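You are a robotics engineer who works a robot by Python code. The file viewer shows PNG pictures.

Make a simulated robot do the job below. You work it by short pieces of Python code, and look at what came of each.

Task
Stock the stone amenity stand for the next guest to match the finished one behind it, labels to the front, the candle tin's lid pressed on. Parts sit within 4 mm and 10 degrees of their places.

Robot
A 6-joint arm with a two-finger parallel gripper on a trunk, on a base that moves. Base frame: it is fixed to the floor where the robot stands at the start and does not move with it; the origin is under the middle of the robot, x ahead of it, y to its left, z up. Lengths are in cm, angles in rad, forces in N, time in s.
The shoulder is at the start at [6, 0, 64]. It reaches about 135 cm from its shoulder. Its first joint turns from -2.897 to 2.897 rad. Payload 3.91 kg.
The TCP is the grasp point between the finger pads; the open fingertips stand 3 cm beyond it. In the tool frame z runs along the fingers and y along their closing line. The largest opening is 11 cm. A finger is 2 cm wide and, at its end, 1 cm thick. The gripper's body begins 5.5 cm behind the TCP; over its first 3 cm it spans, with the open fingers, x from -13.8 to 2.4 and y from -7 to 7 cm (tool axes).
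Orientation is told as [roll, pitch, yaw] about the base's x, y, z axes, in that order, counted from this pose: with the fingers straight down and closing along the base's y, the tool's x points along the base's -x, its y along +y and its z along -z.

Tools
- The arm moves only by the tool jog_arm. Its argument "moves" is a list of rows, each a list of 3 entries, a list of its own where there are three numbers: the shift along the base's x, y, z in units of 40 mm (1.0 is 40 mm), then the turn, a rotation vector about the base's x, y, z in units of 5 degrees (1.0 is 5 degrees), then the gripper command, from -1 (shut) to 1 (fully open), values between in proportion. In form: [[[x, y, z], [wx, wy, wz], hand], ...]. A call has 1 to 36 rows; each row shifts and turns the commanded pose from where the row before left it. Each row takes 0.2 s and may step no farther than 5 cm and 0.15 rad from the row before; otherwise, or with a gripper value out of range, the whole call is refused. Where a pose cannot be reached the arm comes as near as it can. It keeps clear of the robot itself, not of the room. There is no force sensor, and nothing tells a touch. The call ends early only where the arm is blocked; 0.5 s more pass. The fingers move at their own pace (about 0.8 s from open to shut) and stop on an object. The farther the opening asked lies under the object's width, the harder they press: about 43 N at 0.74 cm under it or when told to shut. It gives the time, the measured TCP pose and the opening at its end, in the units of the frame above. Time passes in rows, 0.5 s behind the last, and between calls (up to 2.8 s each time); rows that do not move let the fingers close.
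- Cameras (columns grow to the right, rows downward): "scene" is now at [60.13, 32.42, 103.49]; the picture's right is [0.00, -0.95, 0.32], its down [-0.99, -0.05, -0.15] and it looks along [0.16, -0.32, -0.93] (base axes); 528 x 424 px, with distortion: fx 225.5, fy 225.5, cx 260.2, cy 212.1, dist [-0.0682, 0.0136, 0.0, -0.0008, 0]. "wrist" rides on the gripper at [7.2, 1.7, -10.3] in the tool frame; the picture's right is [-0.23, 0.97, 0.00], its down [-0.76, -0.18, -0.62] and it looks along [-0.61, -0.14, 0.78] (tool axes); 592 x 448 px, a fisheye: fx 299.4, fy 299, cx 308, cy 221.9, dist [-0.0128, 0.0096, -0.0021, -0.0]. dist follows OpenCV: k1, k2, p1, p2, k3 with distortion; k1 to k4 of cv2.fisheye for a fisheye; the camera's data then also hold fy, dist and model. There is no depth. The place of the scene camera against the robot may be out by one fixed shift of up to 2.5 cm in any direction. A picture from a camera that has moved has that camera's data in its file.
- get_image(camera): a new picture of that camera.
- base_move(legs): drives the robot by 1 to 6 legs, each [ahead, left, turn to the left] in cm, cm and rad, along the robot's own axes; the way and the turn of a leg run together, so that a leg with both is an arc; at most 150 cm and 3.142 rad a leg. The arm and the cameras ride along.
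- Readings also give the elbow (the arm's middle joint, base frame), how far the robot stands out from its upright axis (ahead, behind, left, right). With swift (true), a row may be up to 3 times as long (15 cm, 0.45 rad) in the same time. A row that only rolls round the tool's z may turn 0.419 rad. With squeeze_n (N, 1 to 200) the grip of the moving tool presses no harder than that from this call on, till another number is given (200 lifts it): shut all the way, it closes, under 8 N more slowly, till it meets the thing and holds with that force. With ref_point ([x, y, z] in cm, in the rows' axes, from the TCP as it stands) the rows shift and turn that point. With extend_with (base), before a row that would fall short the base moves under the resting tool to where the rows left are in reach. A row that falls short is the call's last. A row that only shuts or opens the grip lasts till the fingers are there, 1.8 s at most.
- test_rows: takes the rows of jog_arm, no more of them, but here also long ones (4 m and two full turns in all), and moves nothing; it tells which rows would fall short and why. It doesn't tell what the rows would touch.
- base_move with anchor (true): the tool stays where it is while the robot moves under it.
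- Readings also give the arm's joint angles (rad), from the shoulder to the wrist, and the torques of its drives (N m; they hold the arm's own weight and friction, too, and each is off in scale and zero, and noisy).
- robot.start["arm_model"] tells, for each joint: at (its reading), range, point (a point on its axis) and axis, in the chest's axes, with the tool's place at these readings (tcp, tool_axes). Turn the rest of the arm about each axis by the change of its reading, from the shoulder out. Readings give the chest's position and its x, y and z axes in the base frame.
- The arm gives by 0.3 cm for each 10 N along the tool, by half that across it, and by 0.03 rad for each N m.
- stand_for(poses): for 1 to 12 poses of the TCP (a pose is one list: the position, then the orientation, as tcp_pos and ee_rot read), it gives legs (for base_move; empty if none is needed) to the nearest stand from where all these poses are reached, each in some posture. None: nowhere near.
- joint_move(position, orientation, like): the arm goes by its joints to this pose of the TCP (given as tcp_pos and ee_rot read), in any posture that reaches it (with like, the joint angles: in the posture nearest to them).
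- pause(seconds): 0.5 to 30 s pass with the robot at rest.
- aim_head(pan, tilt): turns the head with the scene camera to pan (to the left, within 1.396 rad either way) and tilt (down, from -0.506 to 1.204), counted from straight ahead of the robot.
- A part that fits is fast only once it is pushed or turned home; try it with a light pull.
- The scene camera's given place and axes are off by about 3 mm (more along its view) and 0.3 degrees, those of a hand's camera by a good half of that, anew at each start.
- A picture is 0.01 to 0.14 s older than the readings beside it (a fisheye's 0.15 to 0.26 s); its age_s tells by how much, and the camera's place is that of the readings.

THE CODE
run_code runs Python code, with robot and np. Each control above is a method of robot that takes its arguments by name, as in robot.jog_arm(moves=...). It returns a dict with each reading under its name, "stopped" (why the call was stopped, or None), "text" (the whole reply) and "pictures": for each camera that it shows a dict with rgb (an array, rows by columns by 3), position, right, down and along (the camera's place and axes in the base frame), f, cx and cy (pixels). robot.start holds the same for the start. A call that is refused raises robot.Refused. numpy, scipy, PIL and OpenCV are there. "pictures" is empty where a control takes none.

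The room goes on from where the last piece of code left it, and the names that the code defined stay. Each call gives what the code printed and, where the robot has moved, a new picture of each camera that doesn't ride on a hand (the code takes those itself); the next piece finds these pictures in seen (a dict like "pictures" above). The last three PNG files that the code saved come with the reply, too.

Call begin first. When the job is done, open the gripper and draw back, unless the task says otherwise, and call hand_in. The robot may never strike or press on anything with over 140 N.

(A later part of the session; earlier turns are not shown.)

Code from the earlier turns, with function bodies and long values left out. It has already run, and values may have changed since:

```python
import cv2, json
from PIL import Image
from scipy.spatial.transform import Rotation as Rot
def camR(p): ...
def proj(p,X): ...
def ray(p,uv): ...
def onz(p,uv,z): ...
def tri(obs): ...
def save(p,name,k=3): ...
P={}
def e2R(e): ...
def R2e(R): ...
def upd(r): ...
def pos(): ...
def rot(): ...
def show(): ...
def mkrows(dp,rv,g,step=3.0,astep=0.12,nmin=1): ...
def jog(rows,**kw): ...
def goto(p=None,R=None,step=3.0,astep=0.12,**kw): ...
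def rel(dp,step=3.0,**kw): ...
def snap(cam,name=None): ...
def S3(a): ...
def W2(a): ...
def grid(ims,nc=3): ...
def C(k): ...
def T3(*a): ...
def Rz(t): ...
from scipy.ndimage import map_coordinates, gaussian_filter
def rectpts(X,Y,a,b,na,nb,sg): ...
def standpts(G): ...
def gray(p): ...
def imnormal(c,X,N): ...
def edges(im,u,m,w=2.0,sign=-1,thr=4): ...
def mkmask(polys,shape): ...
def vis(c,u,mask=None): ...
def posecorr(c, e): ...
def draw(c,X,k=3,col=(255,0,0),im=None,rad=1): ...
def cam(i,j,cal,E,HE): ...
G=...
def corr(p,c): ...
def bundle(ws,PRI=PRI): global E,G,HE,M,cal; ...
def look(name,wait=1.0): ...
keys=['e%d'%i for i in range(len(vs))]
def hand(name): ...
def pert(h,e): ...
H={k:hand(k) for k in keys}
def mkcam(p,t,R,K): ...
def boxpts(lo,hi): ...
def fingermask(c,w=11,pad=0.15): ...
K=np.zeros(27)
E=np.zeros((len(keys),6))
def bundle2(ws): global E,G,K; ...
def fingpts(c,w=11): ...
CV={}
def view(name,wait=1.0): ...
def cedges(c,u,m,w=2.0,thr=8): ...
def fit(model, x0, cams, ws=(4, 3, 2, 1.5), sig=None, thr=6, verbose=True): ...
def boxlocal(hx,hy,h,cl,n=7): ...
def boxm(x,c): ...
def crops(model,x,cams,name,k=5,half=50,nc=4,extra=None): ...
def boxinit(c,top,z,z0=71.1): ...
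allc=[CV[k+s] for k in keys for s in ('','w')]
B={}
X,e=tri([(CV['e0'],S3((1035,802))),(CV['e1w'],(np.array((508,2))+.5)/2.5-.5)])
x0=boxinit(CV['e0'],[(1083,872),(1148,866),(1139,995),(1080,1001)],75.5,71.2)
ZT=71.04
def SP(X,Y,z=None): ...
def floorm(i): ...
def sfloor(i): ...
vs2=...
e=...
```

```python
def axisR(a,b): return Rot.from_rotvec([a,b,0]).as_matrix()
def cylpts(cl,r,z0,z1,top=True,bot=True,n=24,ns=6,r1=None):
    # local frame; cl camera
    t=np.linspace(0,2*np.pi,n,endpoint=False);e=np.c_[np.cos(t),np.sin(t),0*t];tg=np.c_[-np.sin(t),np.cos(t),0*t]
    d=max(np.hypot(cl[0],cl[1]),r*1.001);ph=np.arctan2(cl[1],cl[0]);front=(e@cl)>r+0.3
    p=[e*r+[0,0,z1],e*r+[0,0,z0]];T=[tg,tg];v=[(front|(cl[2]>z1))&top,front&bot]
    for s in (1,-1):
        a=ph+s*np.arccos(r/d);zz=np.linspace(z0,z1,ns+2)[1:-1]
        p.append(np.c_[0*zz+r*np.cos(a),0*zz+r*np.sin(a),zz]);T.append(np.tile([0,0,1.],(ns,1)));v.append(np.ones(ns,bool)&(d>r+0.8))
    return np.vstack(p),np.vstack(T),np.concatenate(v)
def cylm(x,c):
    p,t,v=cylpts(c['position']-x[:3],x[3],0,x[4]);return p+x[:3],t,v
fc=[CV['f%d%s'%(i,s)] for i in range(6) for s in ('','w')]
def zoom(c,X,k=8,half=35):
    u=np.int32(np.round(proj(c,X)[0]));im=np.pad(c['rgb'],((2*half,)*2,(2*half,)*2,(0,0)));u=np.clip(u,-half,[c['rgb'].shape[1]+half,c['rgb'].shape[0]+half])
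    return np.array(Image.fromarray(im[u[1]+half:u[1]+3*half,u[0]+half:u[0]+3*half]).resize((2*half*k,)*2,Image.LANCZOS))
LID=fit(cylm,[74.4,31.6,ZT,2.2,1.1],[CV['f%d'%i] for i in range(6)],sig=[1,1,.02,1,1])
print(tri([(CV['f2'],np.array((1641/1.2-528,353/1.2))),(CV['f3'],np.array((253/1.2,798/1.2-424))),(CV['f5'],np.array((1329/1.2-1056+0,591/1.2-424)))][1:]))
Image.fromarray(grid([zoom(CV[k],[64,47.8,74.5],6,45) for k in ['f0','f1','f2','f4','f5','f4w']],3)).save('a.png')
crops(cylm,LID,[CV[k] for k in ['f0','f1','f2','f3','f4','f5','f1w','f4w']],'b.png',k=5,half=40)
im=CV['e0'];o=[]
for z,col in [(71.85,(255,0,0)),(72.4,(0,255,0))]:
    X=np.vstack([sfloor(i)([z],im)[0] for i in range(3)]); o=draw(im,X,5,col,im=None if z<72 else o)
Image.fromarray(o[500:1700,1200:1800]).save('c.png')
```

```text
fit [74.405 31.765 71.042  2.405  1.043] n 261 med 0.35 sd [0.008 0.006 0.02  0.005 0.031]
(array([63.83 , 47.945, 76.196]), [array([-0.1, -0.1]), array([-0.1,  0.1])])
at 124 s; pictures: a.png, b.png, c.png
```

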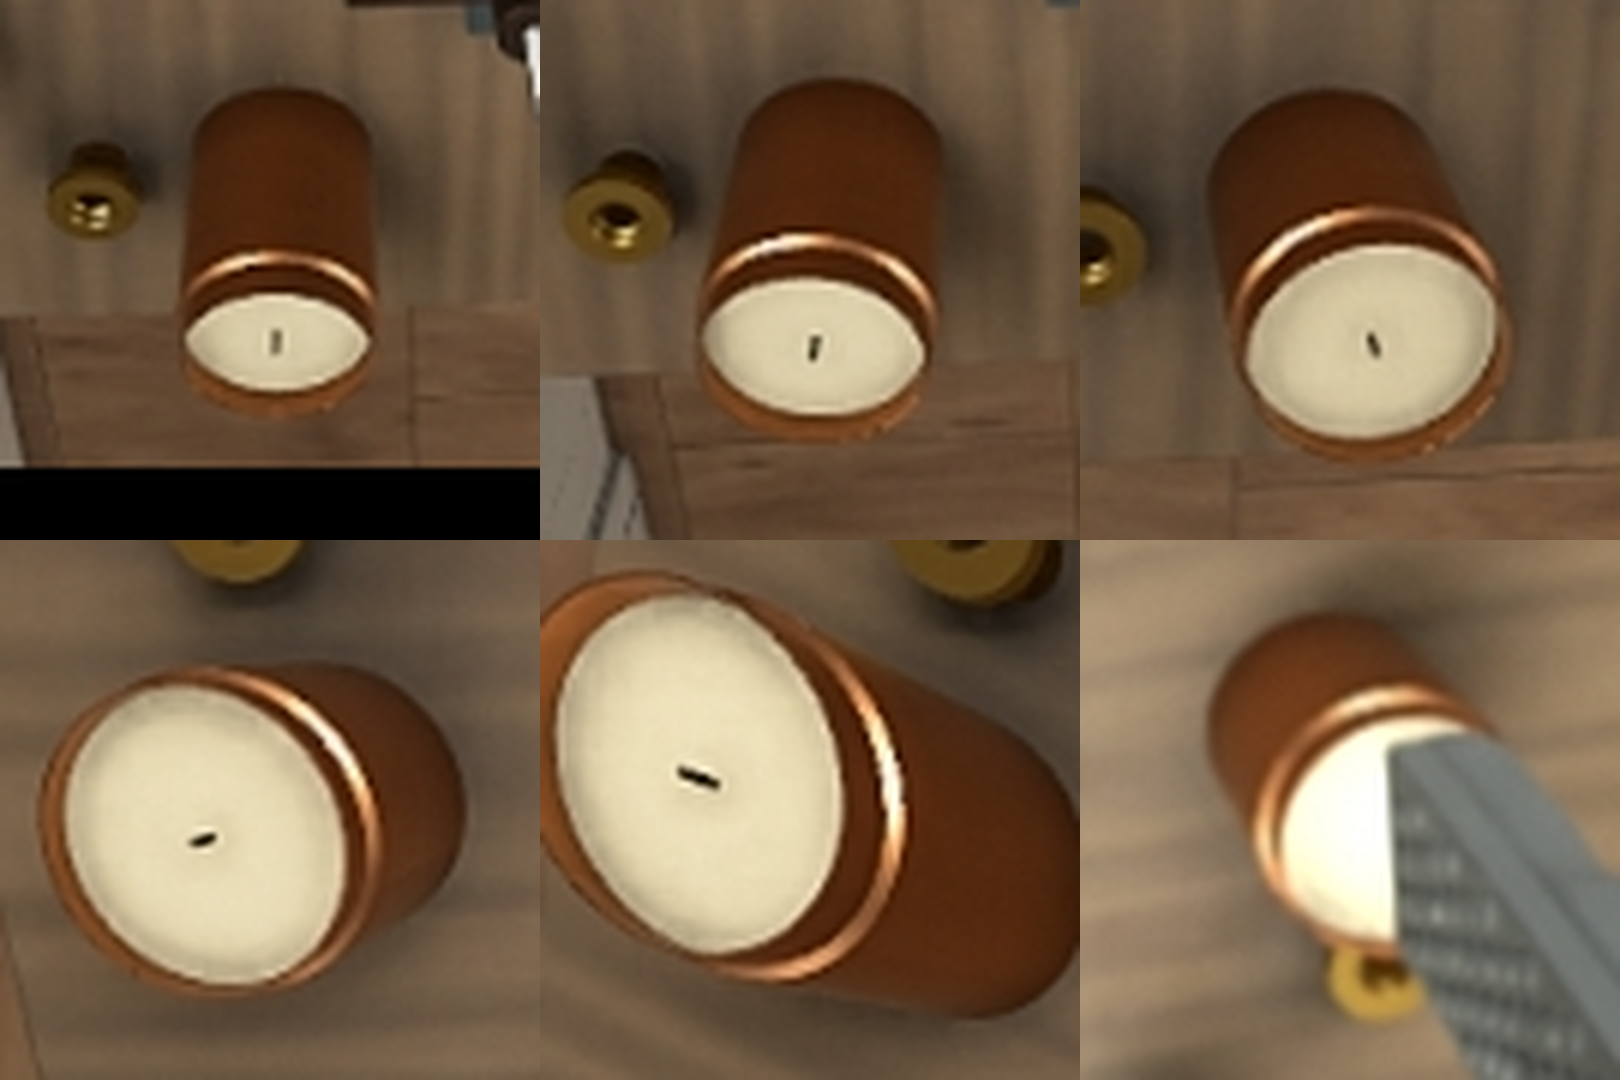

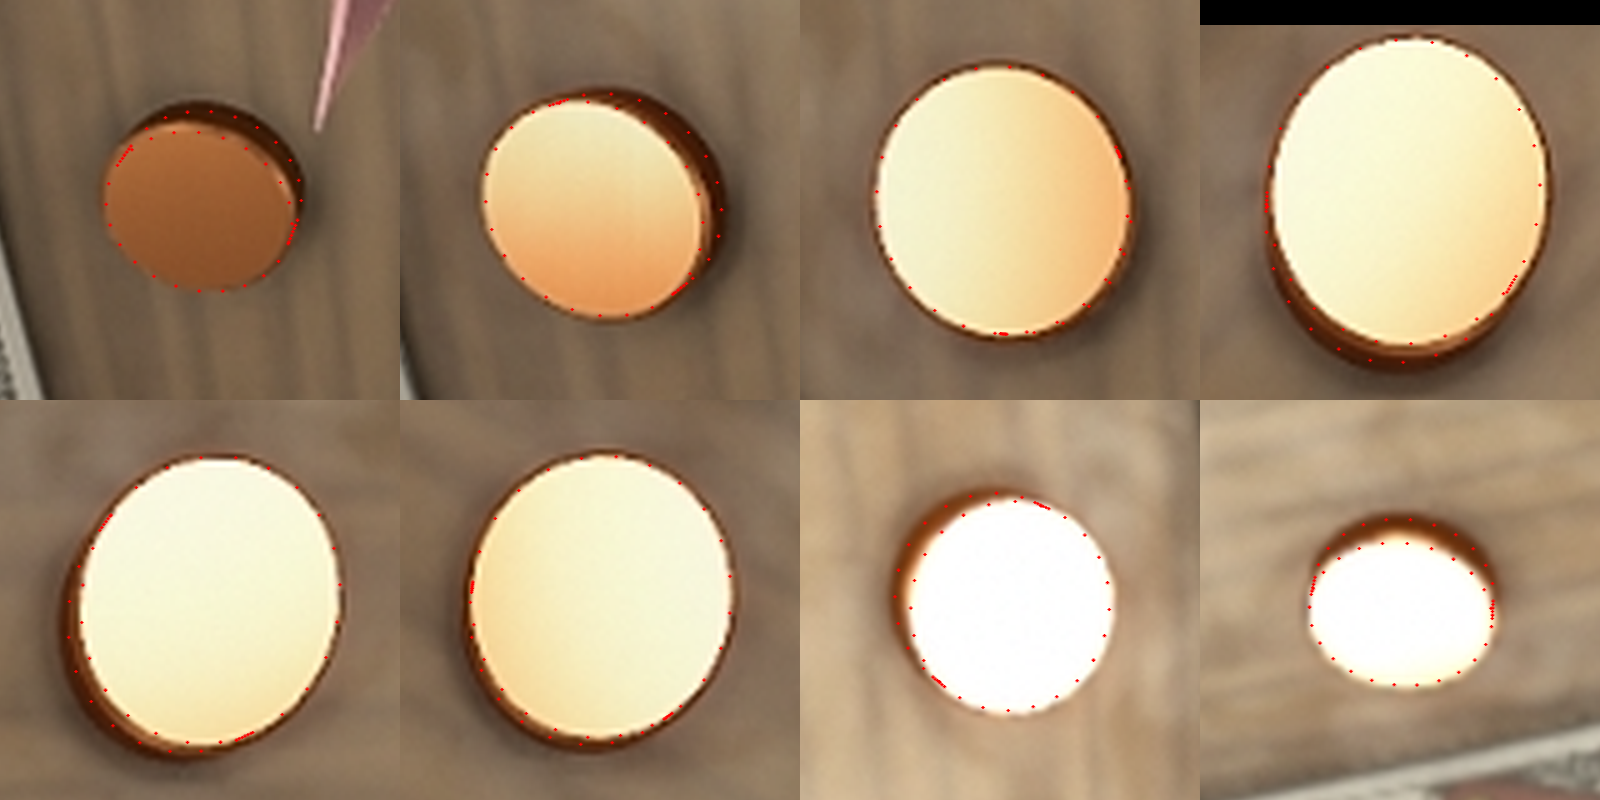

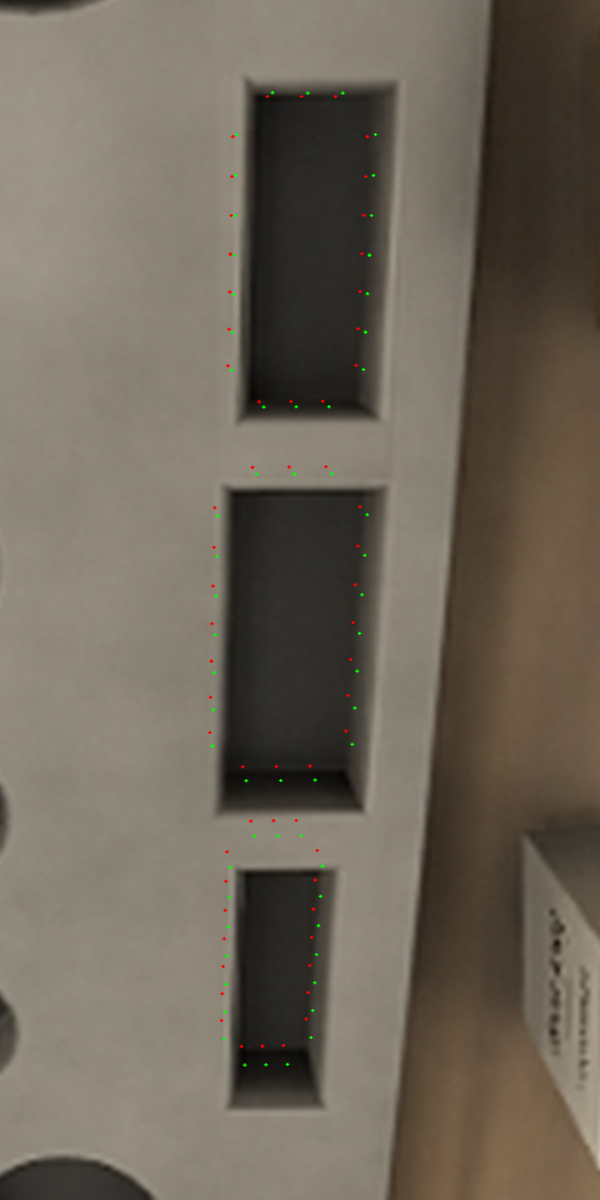

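```python
def tinl(x,cl):
    # x: r, hbody, rneck, htop
    p1,t1,v1=cylpts(cl,x[0],0,x[1],top=False); p2,t2,v2=cylpts(cl,x[2],x[1],x[3],bot=False,ns=1)
    v2[-2:]=False
    return np.vstack([p1,p2]),np.vstack([t1,t2]),np.r_[v1,v2]
def tinm(x,c):
    p,t,v=tinl(x[3:],c['position']-x[:3]);return p+x[:3],t,v
TIN=fit(tinm,[63.83,47.95,ZT,2.4,4.8,2.25,5.5],fc,ws=(3,2,1.5),sig=[1,1,.02,1,.01,1,1])
crops(tinm,TIN,[CV[k] for k in ['f0','f1','f2','f3','f4','f5','f2w','f3w']],'a.png',k=5,half=45)
# tube: cap cylinder + crimp line + silhouettes of a lofted ellipse
def tubel(s,cl):
    rc,hc,Ht,wt,rb=s[:5]
    p,t,v=cylpts(cl,rc,0,hc,top=False,n=20,ns=4)
    yy=np.linspace(-.8,.8,7)*wt;p2=np.c_[0*yy,yy,0*yy+Ht];t2=np.tile([0,1.,0],(7,1))
    f=np.linspace(.08,.95,12);z=hc+f*(Ht-hc);a=rb*(1-f**s[5])+0.08*f**s[5];b=rb+(wt-rb)*f**s[6]
    da=(-rb+.08)*s[5]*f**(s[5]-1)/(Ht-hc);db=(wt-rb)*s[6]*f**(s[6]-1)/(Ht-hc)
    ph=np.linspace(0,2*np.pi,361);P3=[];T3=[];V3=[]
    for i in range(len(f)):
        q=np.c_[a[i]*np.cos(ph),b[i]*np.sin(ph),0*ph+z[i]];tp=np.c_[-a[i]*np.sin(ph),b[i]*np.cos(ph),0*ph];tz=np.c_[da[i]*np.cos(ph),db[i]*np.sin(ph),0*ph+1]
        g=(np.cross(tp,tz)*(cl-q)).sum(1)
        for sg in (1,-1):
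            k=np.where((sg*g[:-1]>0)&(sg*g[1:]<=0))[0]
            if len(k): k=k[0];w=g[k]/(g[k]-g[k+1]);P3.append(q[k]*(1-w)+q[k+1]*w);T3.append(tz[k]);V3.append(True)
            else: P3.append(q[0]);T3.append(tz[0]);V3.append(False)
    return np.vstack([p,p2,P3]),np.vstack([t,t2,T3]),np.r_[v,np.ones(7,bool),V3]
def tubem(x,c):
    R=Rz(x[3]);p,t,v=tubel(x[4:],(c['position']-x[:3])@R);return p@R.T+x[:3],t@R.T,v
def g12(u,i): return (np.array(u)+.5)/1.2-.5-np.array([528*(i%3),424*(i//3)])
for n,obs in {'p1':[(1,(797,12)),(5,None)],'o1':[(3,(147,606)),(2,(1484,346))],'o2':[(3,(156,692)),(2,(1536,379))],'g1':[(0,(431,287)),(5,(1659,965))],'g2':[(0,(490,257))],'p2':[(1,(787,104)),(0,(250,318))]}.items():
    obs=[(CV['f%d'%i],g12(u,i)) for i,u in obs if u]
    print(n,[onz(c,u,83.1)[0] for c,u in obs])
```

```text
fit [63.791 48.229 71.042  2.387  4.8    2.209  5.142] n 354 med 0.31 sd [0.006 0.008 0.015 0.007 0.01  0.005 0.019]
p1 [array([68.776, 18.886, 83.1  ])]
o1 [array([74.46 , 43.187, 83.1  ]), array([74.609, 43.343, 83.1  ])]
o2 [array([71.738, 45.204, 83.1  ]), array([71.757, 45.204, 83.1  ])]
g1 [array([59.319, 19.222, 83.1  ]), array([56.834, 17.324, 83.1  ])]
g2 [array([56.434, 17.146, 83.1  ])]
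p2 [array([69.288, 22.224, 83.1  ]), array([69.244, 22.228, 83.1  ])]
at 124 s; pictures: a.png
```

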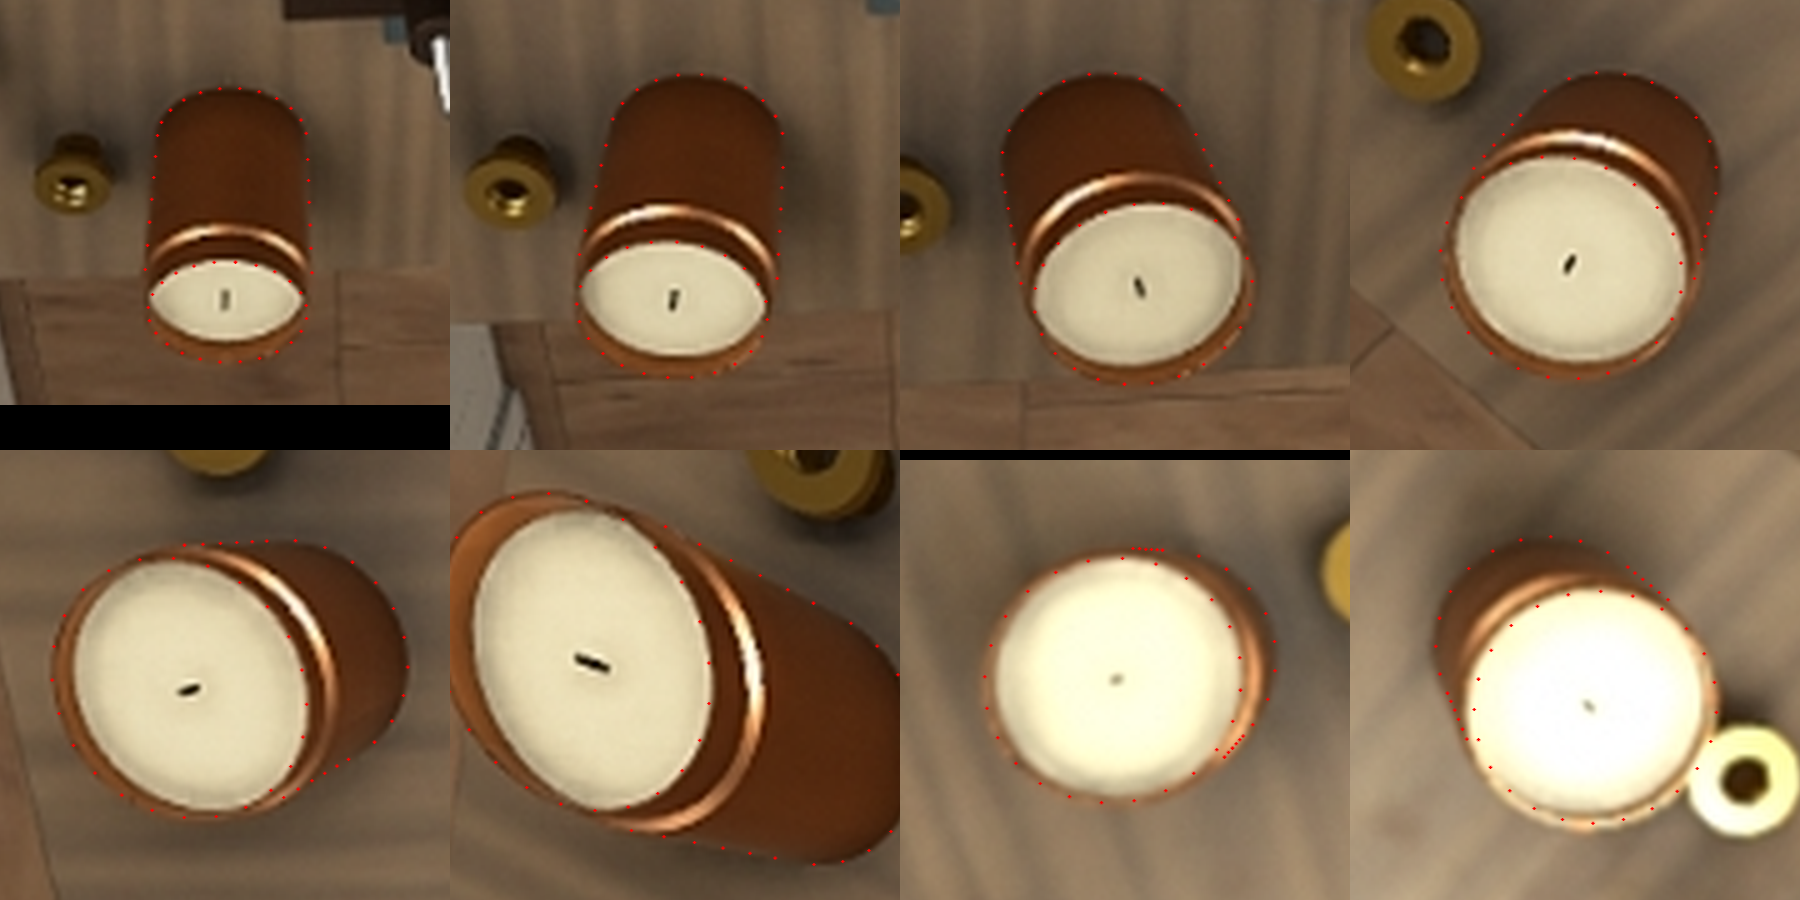

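```python
def tinit(a,b):
    a=np.array(a);b=np.array(b);d=b-a;d*=np.sign(d[1]);c=(a+b)/2
    return np.array([c[0],c[1],ZT,np.arctan2(-d[0],d[1]),1.25,1.9,12.06,1.72,1.2,1.6,1.0])
TB={}
sg=[1,1,.02,1,.2,.001,.5,.2,.2,.5,.3]
for n,a,b in [('pink',(68.78,18.89),(69.27,22.22)),('orange',(74.55,43.27),(71.75,45.2)),('green',(59.32,19.22),(56.5,17.2))]:
    TB[n]=fit(tubem,tinit(a,b),fc+[CV[k] for k in ['e0','e2','e3','e8','e2w','e4w','e4']],ws=(3,2,1.5),sig=sg)
crops(tubem,TB['pink'],[CV[k] for k in ['f0','f1','f5','f0w','f5w','e8']],'a.png',k=4,half=65,nc=3)
crops(tubem,TB['green'],[CV[k] for k in ['f0','f1','f5','f0w','f5w','f4w']],'b.png',k=4,half=65,nc=3)
vs2=[([78,-12,94],[0,0,-1.47]),([86,-17,94],[0,0,-1.47]),([78,-24,94],[0,0,-0.4]),([84,-24,96],[0,0,-2.9]),([90,-24,96],[0,0,-2.9])]
goto([64,10,96],e2R([0,0,-0.6]))
for i,(pp,e) in enumerate(vs2):
    goto(pp,e2R(e)); view('g%d'%i)
show()
save(np.vstack([grid([P['g%d'%i]['rgb'] for i in range(5)],3),cv2.resize(grid([P['g%dw'%i]['rgb'][:300] for i in range(5)],3),(1584,535))]),'c.png',1.2)
```

```text
fit [69.02  20.579 71.042 -0.157  1.258  1.9   12.121  1.767  1.256  1.725
  0.998] n 495 med 0.35 sd [0.004 0.006 0.013 0.006 0.005 0.001 0.024 0.018 0.014 0.06  0.108]
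fit [73.175 44.215 71.072  0.944  1.246  1.9   12.053  1.809  1.211  1.677
  1.073] n 359 med 0.35 sd [0.005 0.006 0.016 0.007 0.007 0.001 0.022 0.013 0.018 0.095 0.085]
fit [57.898 18.16  71.051 -0.902  1.25   1.9   11.896  1.783  1.138  1.948
  1.022] n 594 med 0.32 sd [0.004 0.004 0.013 0.006 0.005 0.001 0.021 0.014 0.014 0.093 0.069]
t 144.8 tcp [90.05, -23.92, 95.85] rot [0.0, 0.001, -2.9] w 11.0 q [0.279, 0.487, 0.0, 1.117, 0.0, 1.531, 2.621] elbow [36.72, -9.01, 114.27]
at 145 s; pictures: scene, a.png, b.png, c.png
```

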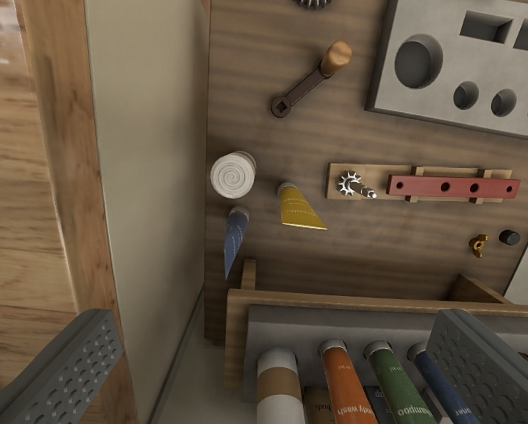

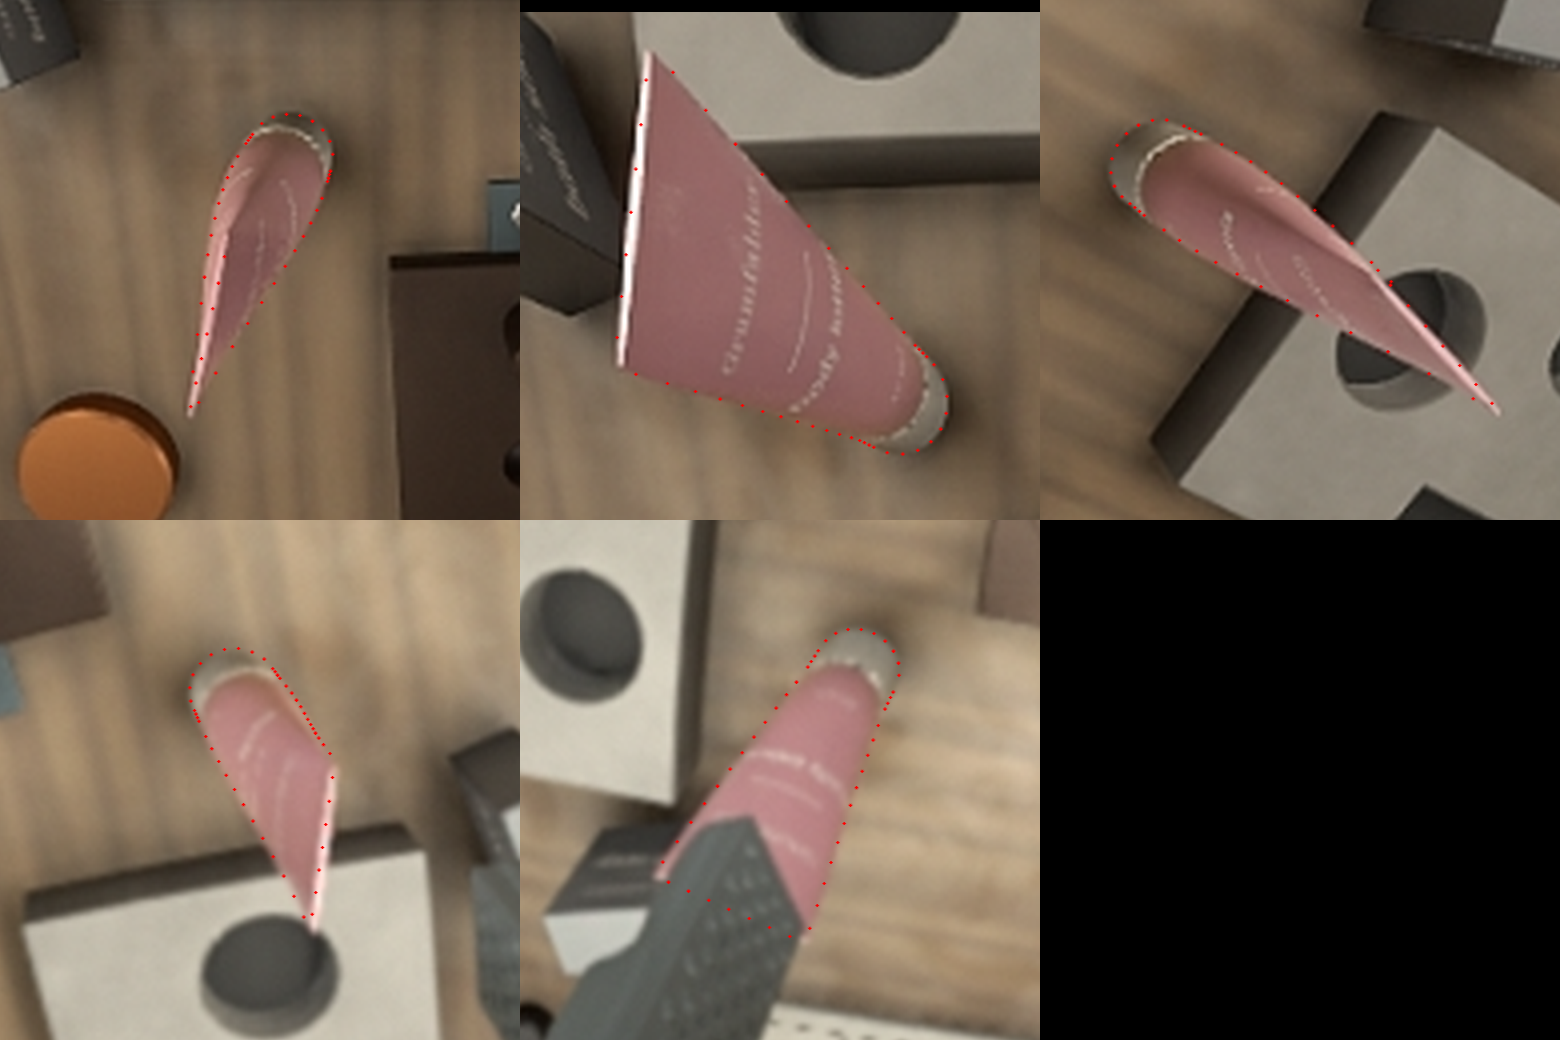

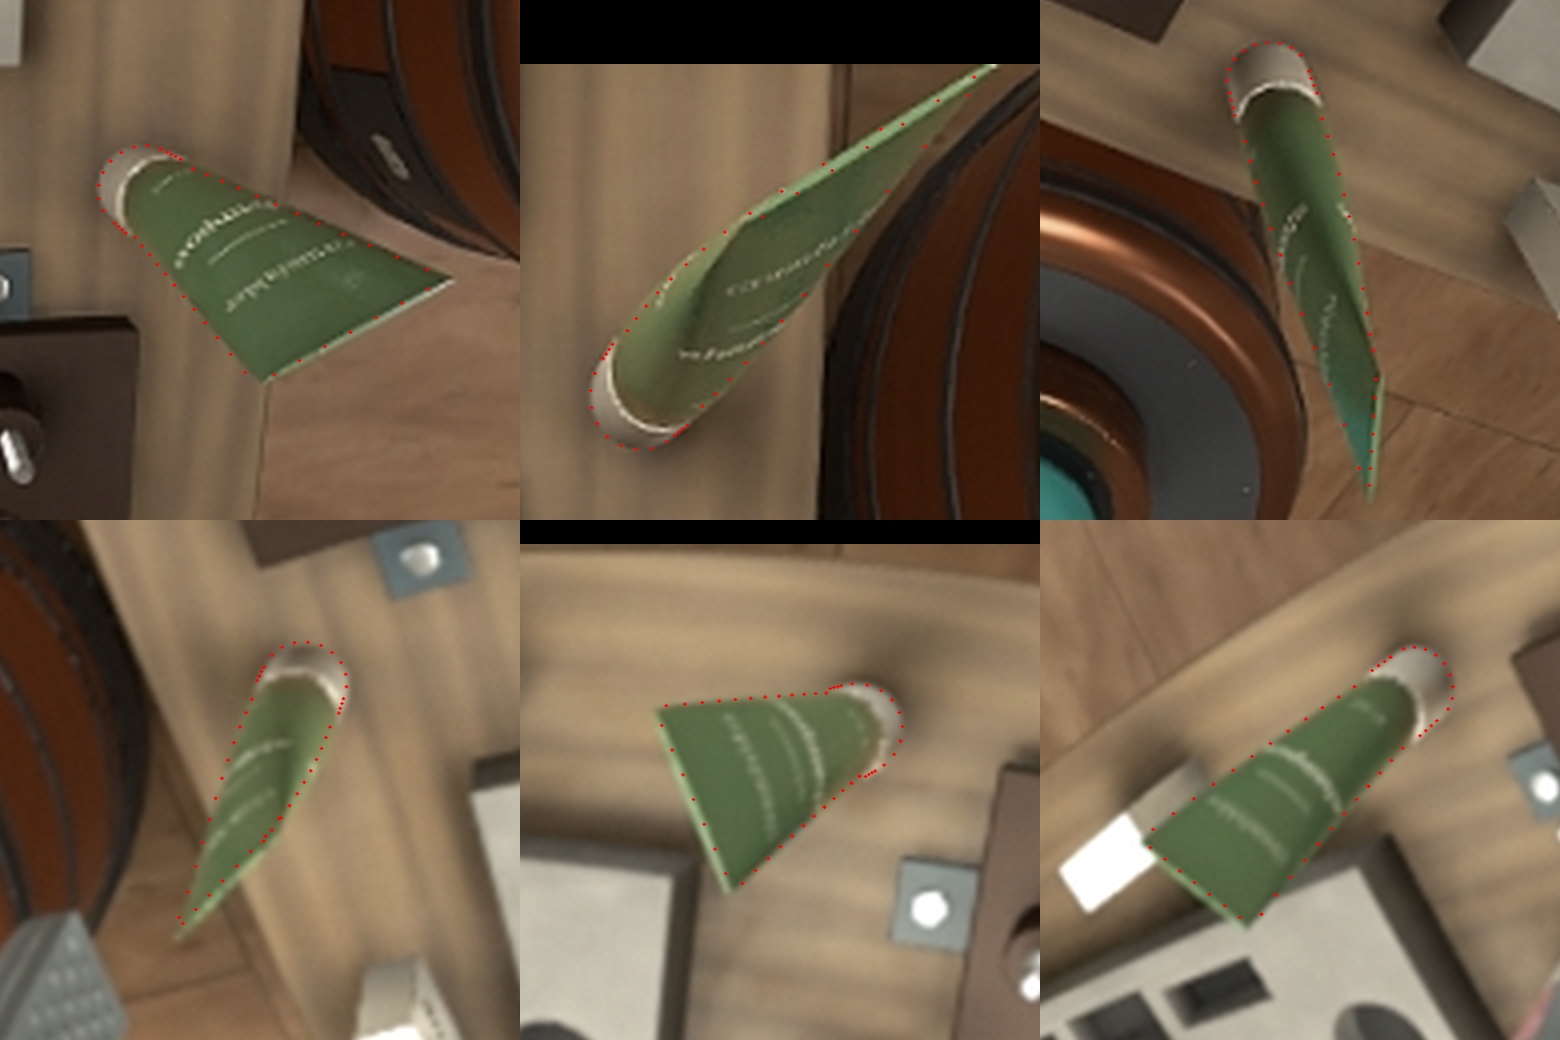

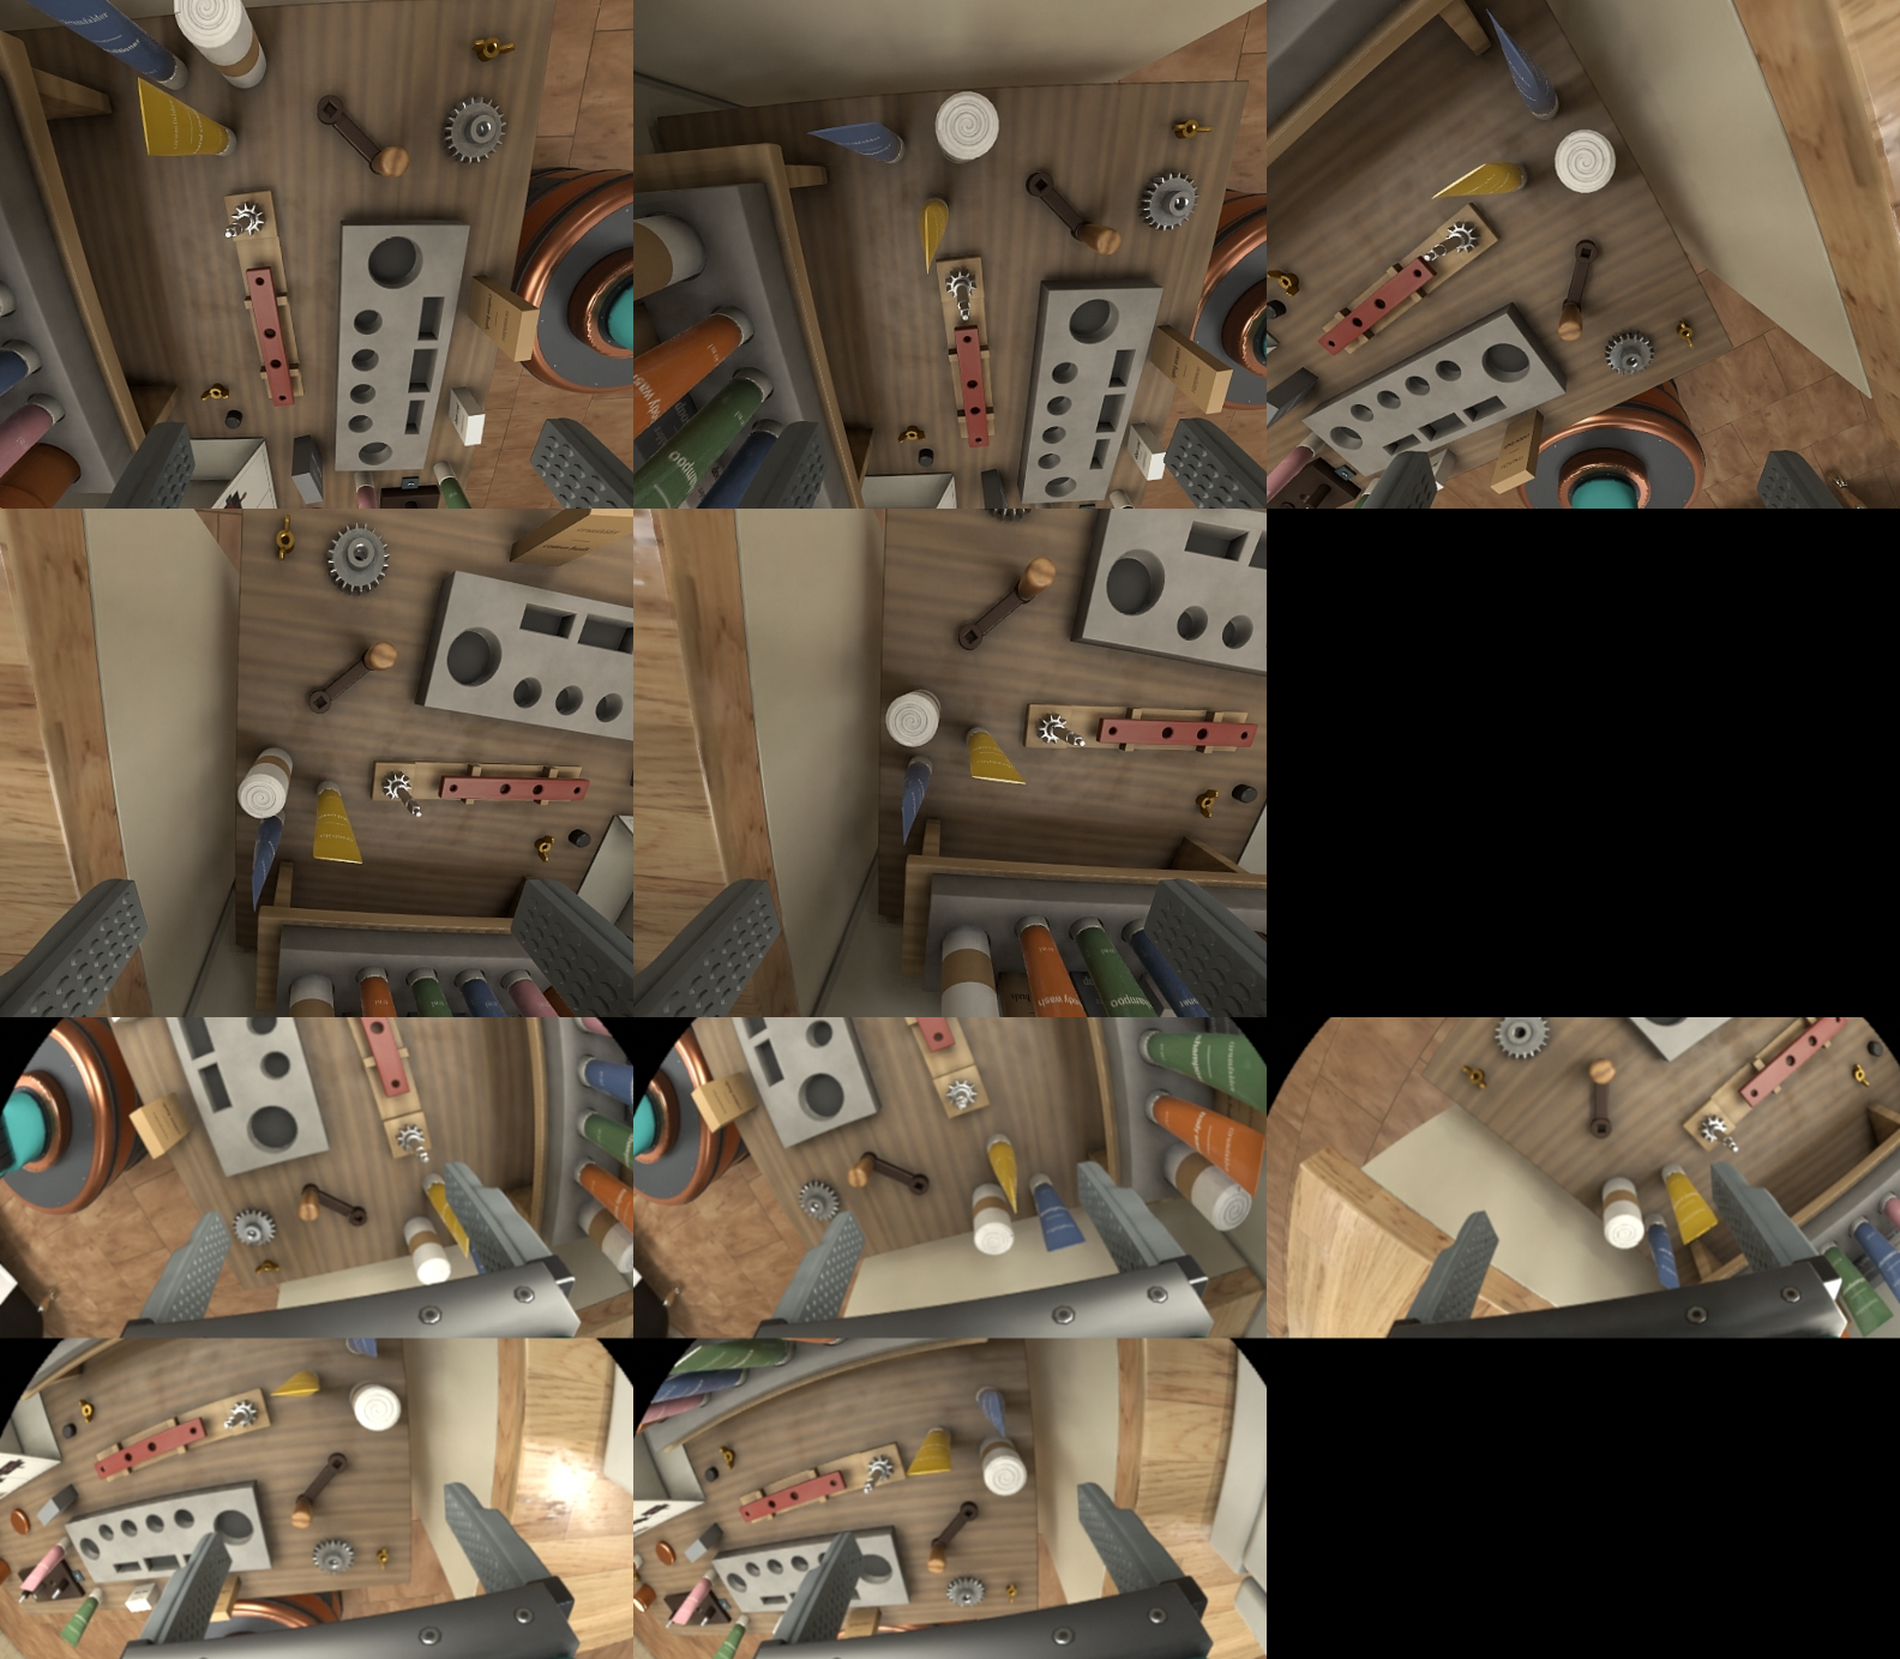

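```python
gc=[CV['g%d%s'%(i,s)] for i in range(5) for s in ('','w')]
print(tri([(CV['g1'],g12((968,124),1)),(CV['g2'],g12((1584,162),2)),(CV['g3'],g12((263,797),3)),(CV['g4'],g12((912,719),4))]))
X,e=tri([(CV['g1'],g12((968,124),1)),(CV['g2'],g12((1584,162),2)),(CV['g3'],g12((263,797),3)),(CV['g4'],g12((912,719),4))])
TW=fit(cylm,[X[0],X[1],ZT,1.9,X[2]-ZT],gc,ws=(3,2,1.5),sig=[1,1,.02,1,1])
b1=tri([(CV['g1'],g12((807,132),1)),(CV['g2'],g12((1488,9),2)),(CV['g3'],g12((255,911),3)),(CV['g4'],g12((905,846),4))]);print(b1)
b2=onz(CV['g1'],g12((887,123),1),83.05)[0];print(b2)
y1=tri([(CV['g0'],g12((139,78),0)),(CV['g3'],g12((313,858),3)),(CV['g4'],g12((972,777),4))]);y2=tri([(CV['g0'],g12((148,155),0)),(CV['g3'],g12((362,863),3)),(CV['g4'],g12((1025,784),4))]);print(y1,y2)
TB['blue']=fit(tubem,tinit(b1[0][:2],b2[:2]),gc,ws=(3,2,1.5),sig=sg)
TB['yellow']=fit(tubem,tinit(y1[0][:2],y2[0][:2]),gc,ws=(3,2,1.5),sig=sg)
crops(tubem,TB['blue'],[CV[k] for k in ['g0','g1','g2','g4','g1w','g4w']],'a.png',k=4,half=55,nc=3)
crops(cylm,TW,[CV[k] for k in ['g0','g1','g2','g3','g2w','g4w']],'b.png',k=5,half=45,nc=3)
save(CV['g4'],'c.png',3)
```

```text
(array([ 87.341, -27.719,  79.644]), [array([-0.4,  1.7]), array([0.9, 1.1]), array([-1.2, -0.2]), array([0.1, 1.1])])
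fit [ 87.41  -27.765  71.066   1.89    8.425] n 396 med 0.22 sd [0.005 0.005 0.019 0.003 0.023]
(array([ 95.193, -26.213,  83.071]), [array([-0.5,  0.5]), array([-1.5, -0. ]), array([-0.6,  0.1]), array([-0.4, -1.1])])
[ 91.337 -26.948  83.05 ]
(array([ 89.292, -23.091,  83.107]), [array([-1.3, -0.3]), array([ 0.4, -0.5]), array([-0.2, -0.3])]) (array([ 88.997, -19.631,  83.012]), [array([-0.1, -0.1]), array([-0.1, -0.2]), array([0.2, 0.1])])
fit [ 93.483 -26.595  71.062  -1.348   1.255   1.9    12.137   1.762   1.243
   1.777   0.957] n 347 med 0.29 sd [0.008 0.004 0.018 0.005 0.007 0.001 0.034 0.021 0.017 0.068 0.115]
fit [ 89.04  -21.376  71.059   0.091   1.224   1.9    12.239   1.801   1.236
   1.751   1.15 ] n 431 med 0.27 sd [0.004 0.004 0.019 0.005 0.006 0.001 0.025 0.013 0.014 0.062 0.089]
at 145 s; pictures: a.png, b.png, c.png
```

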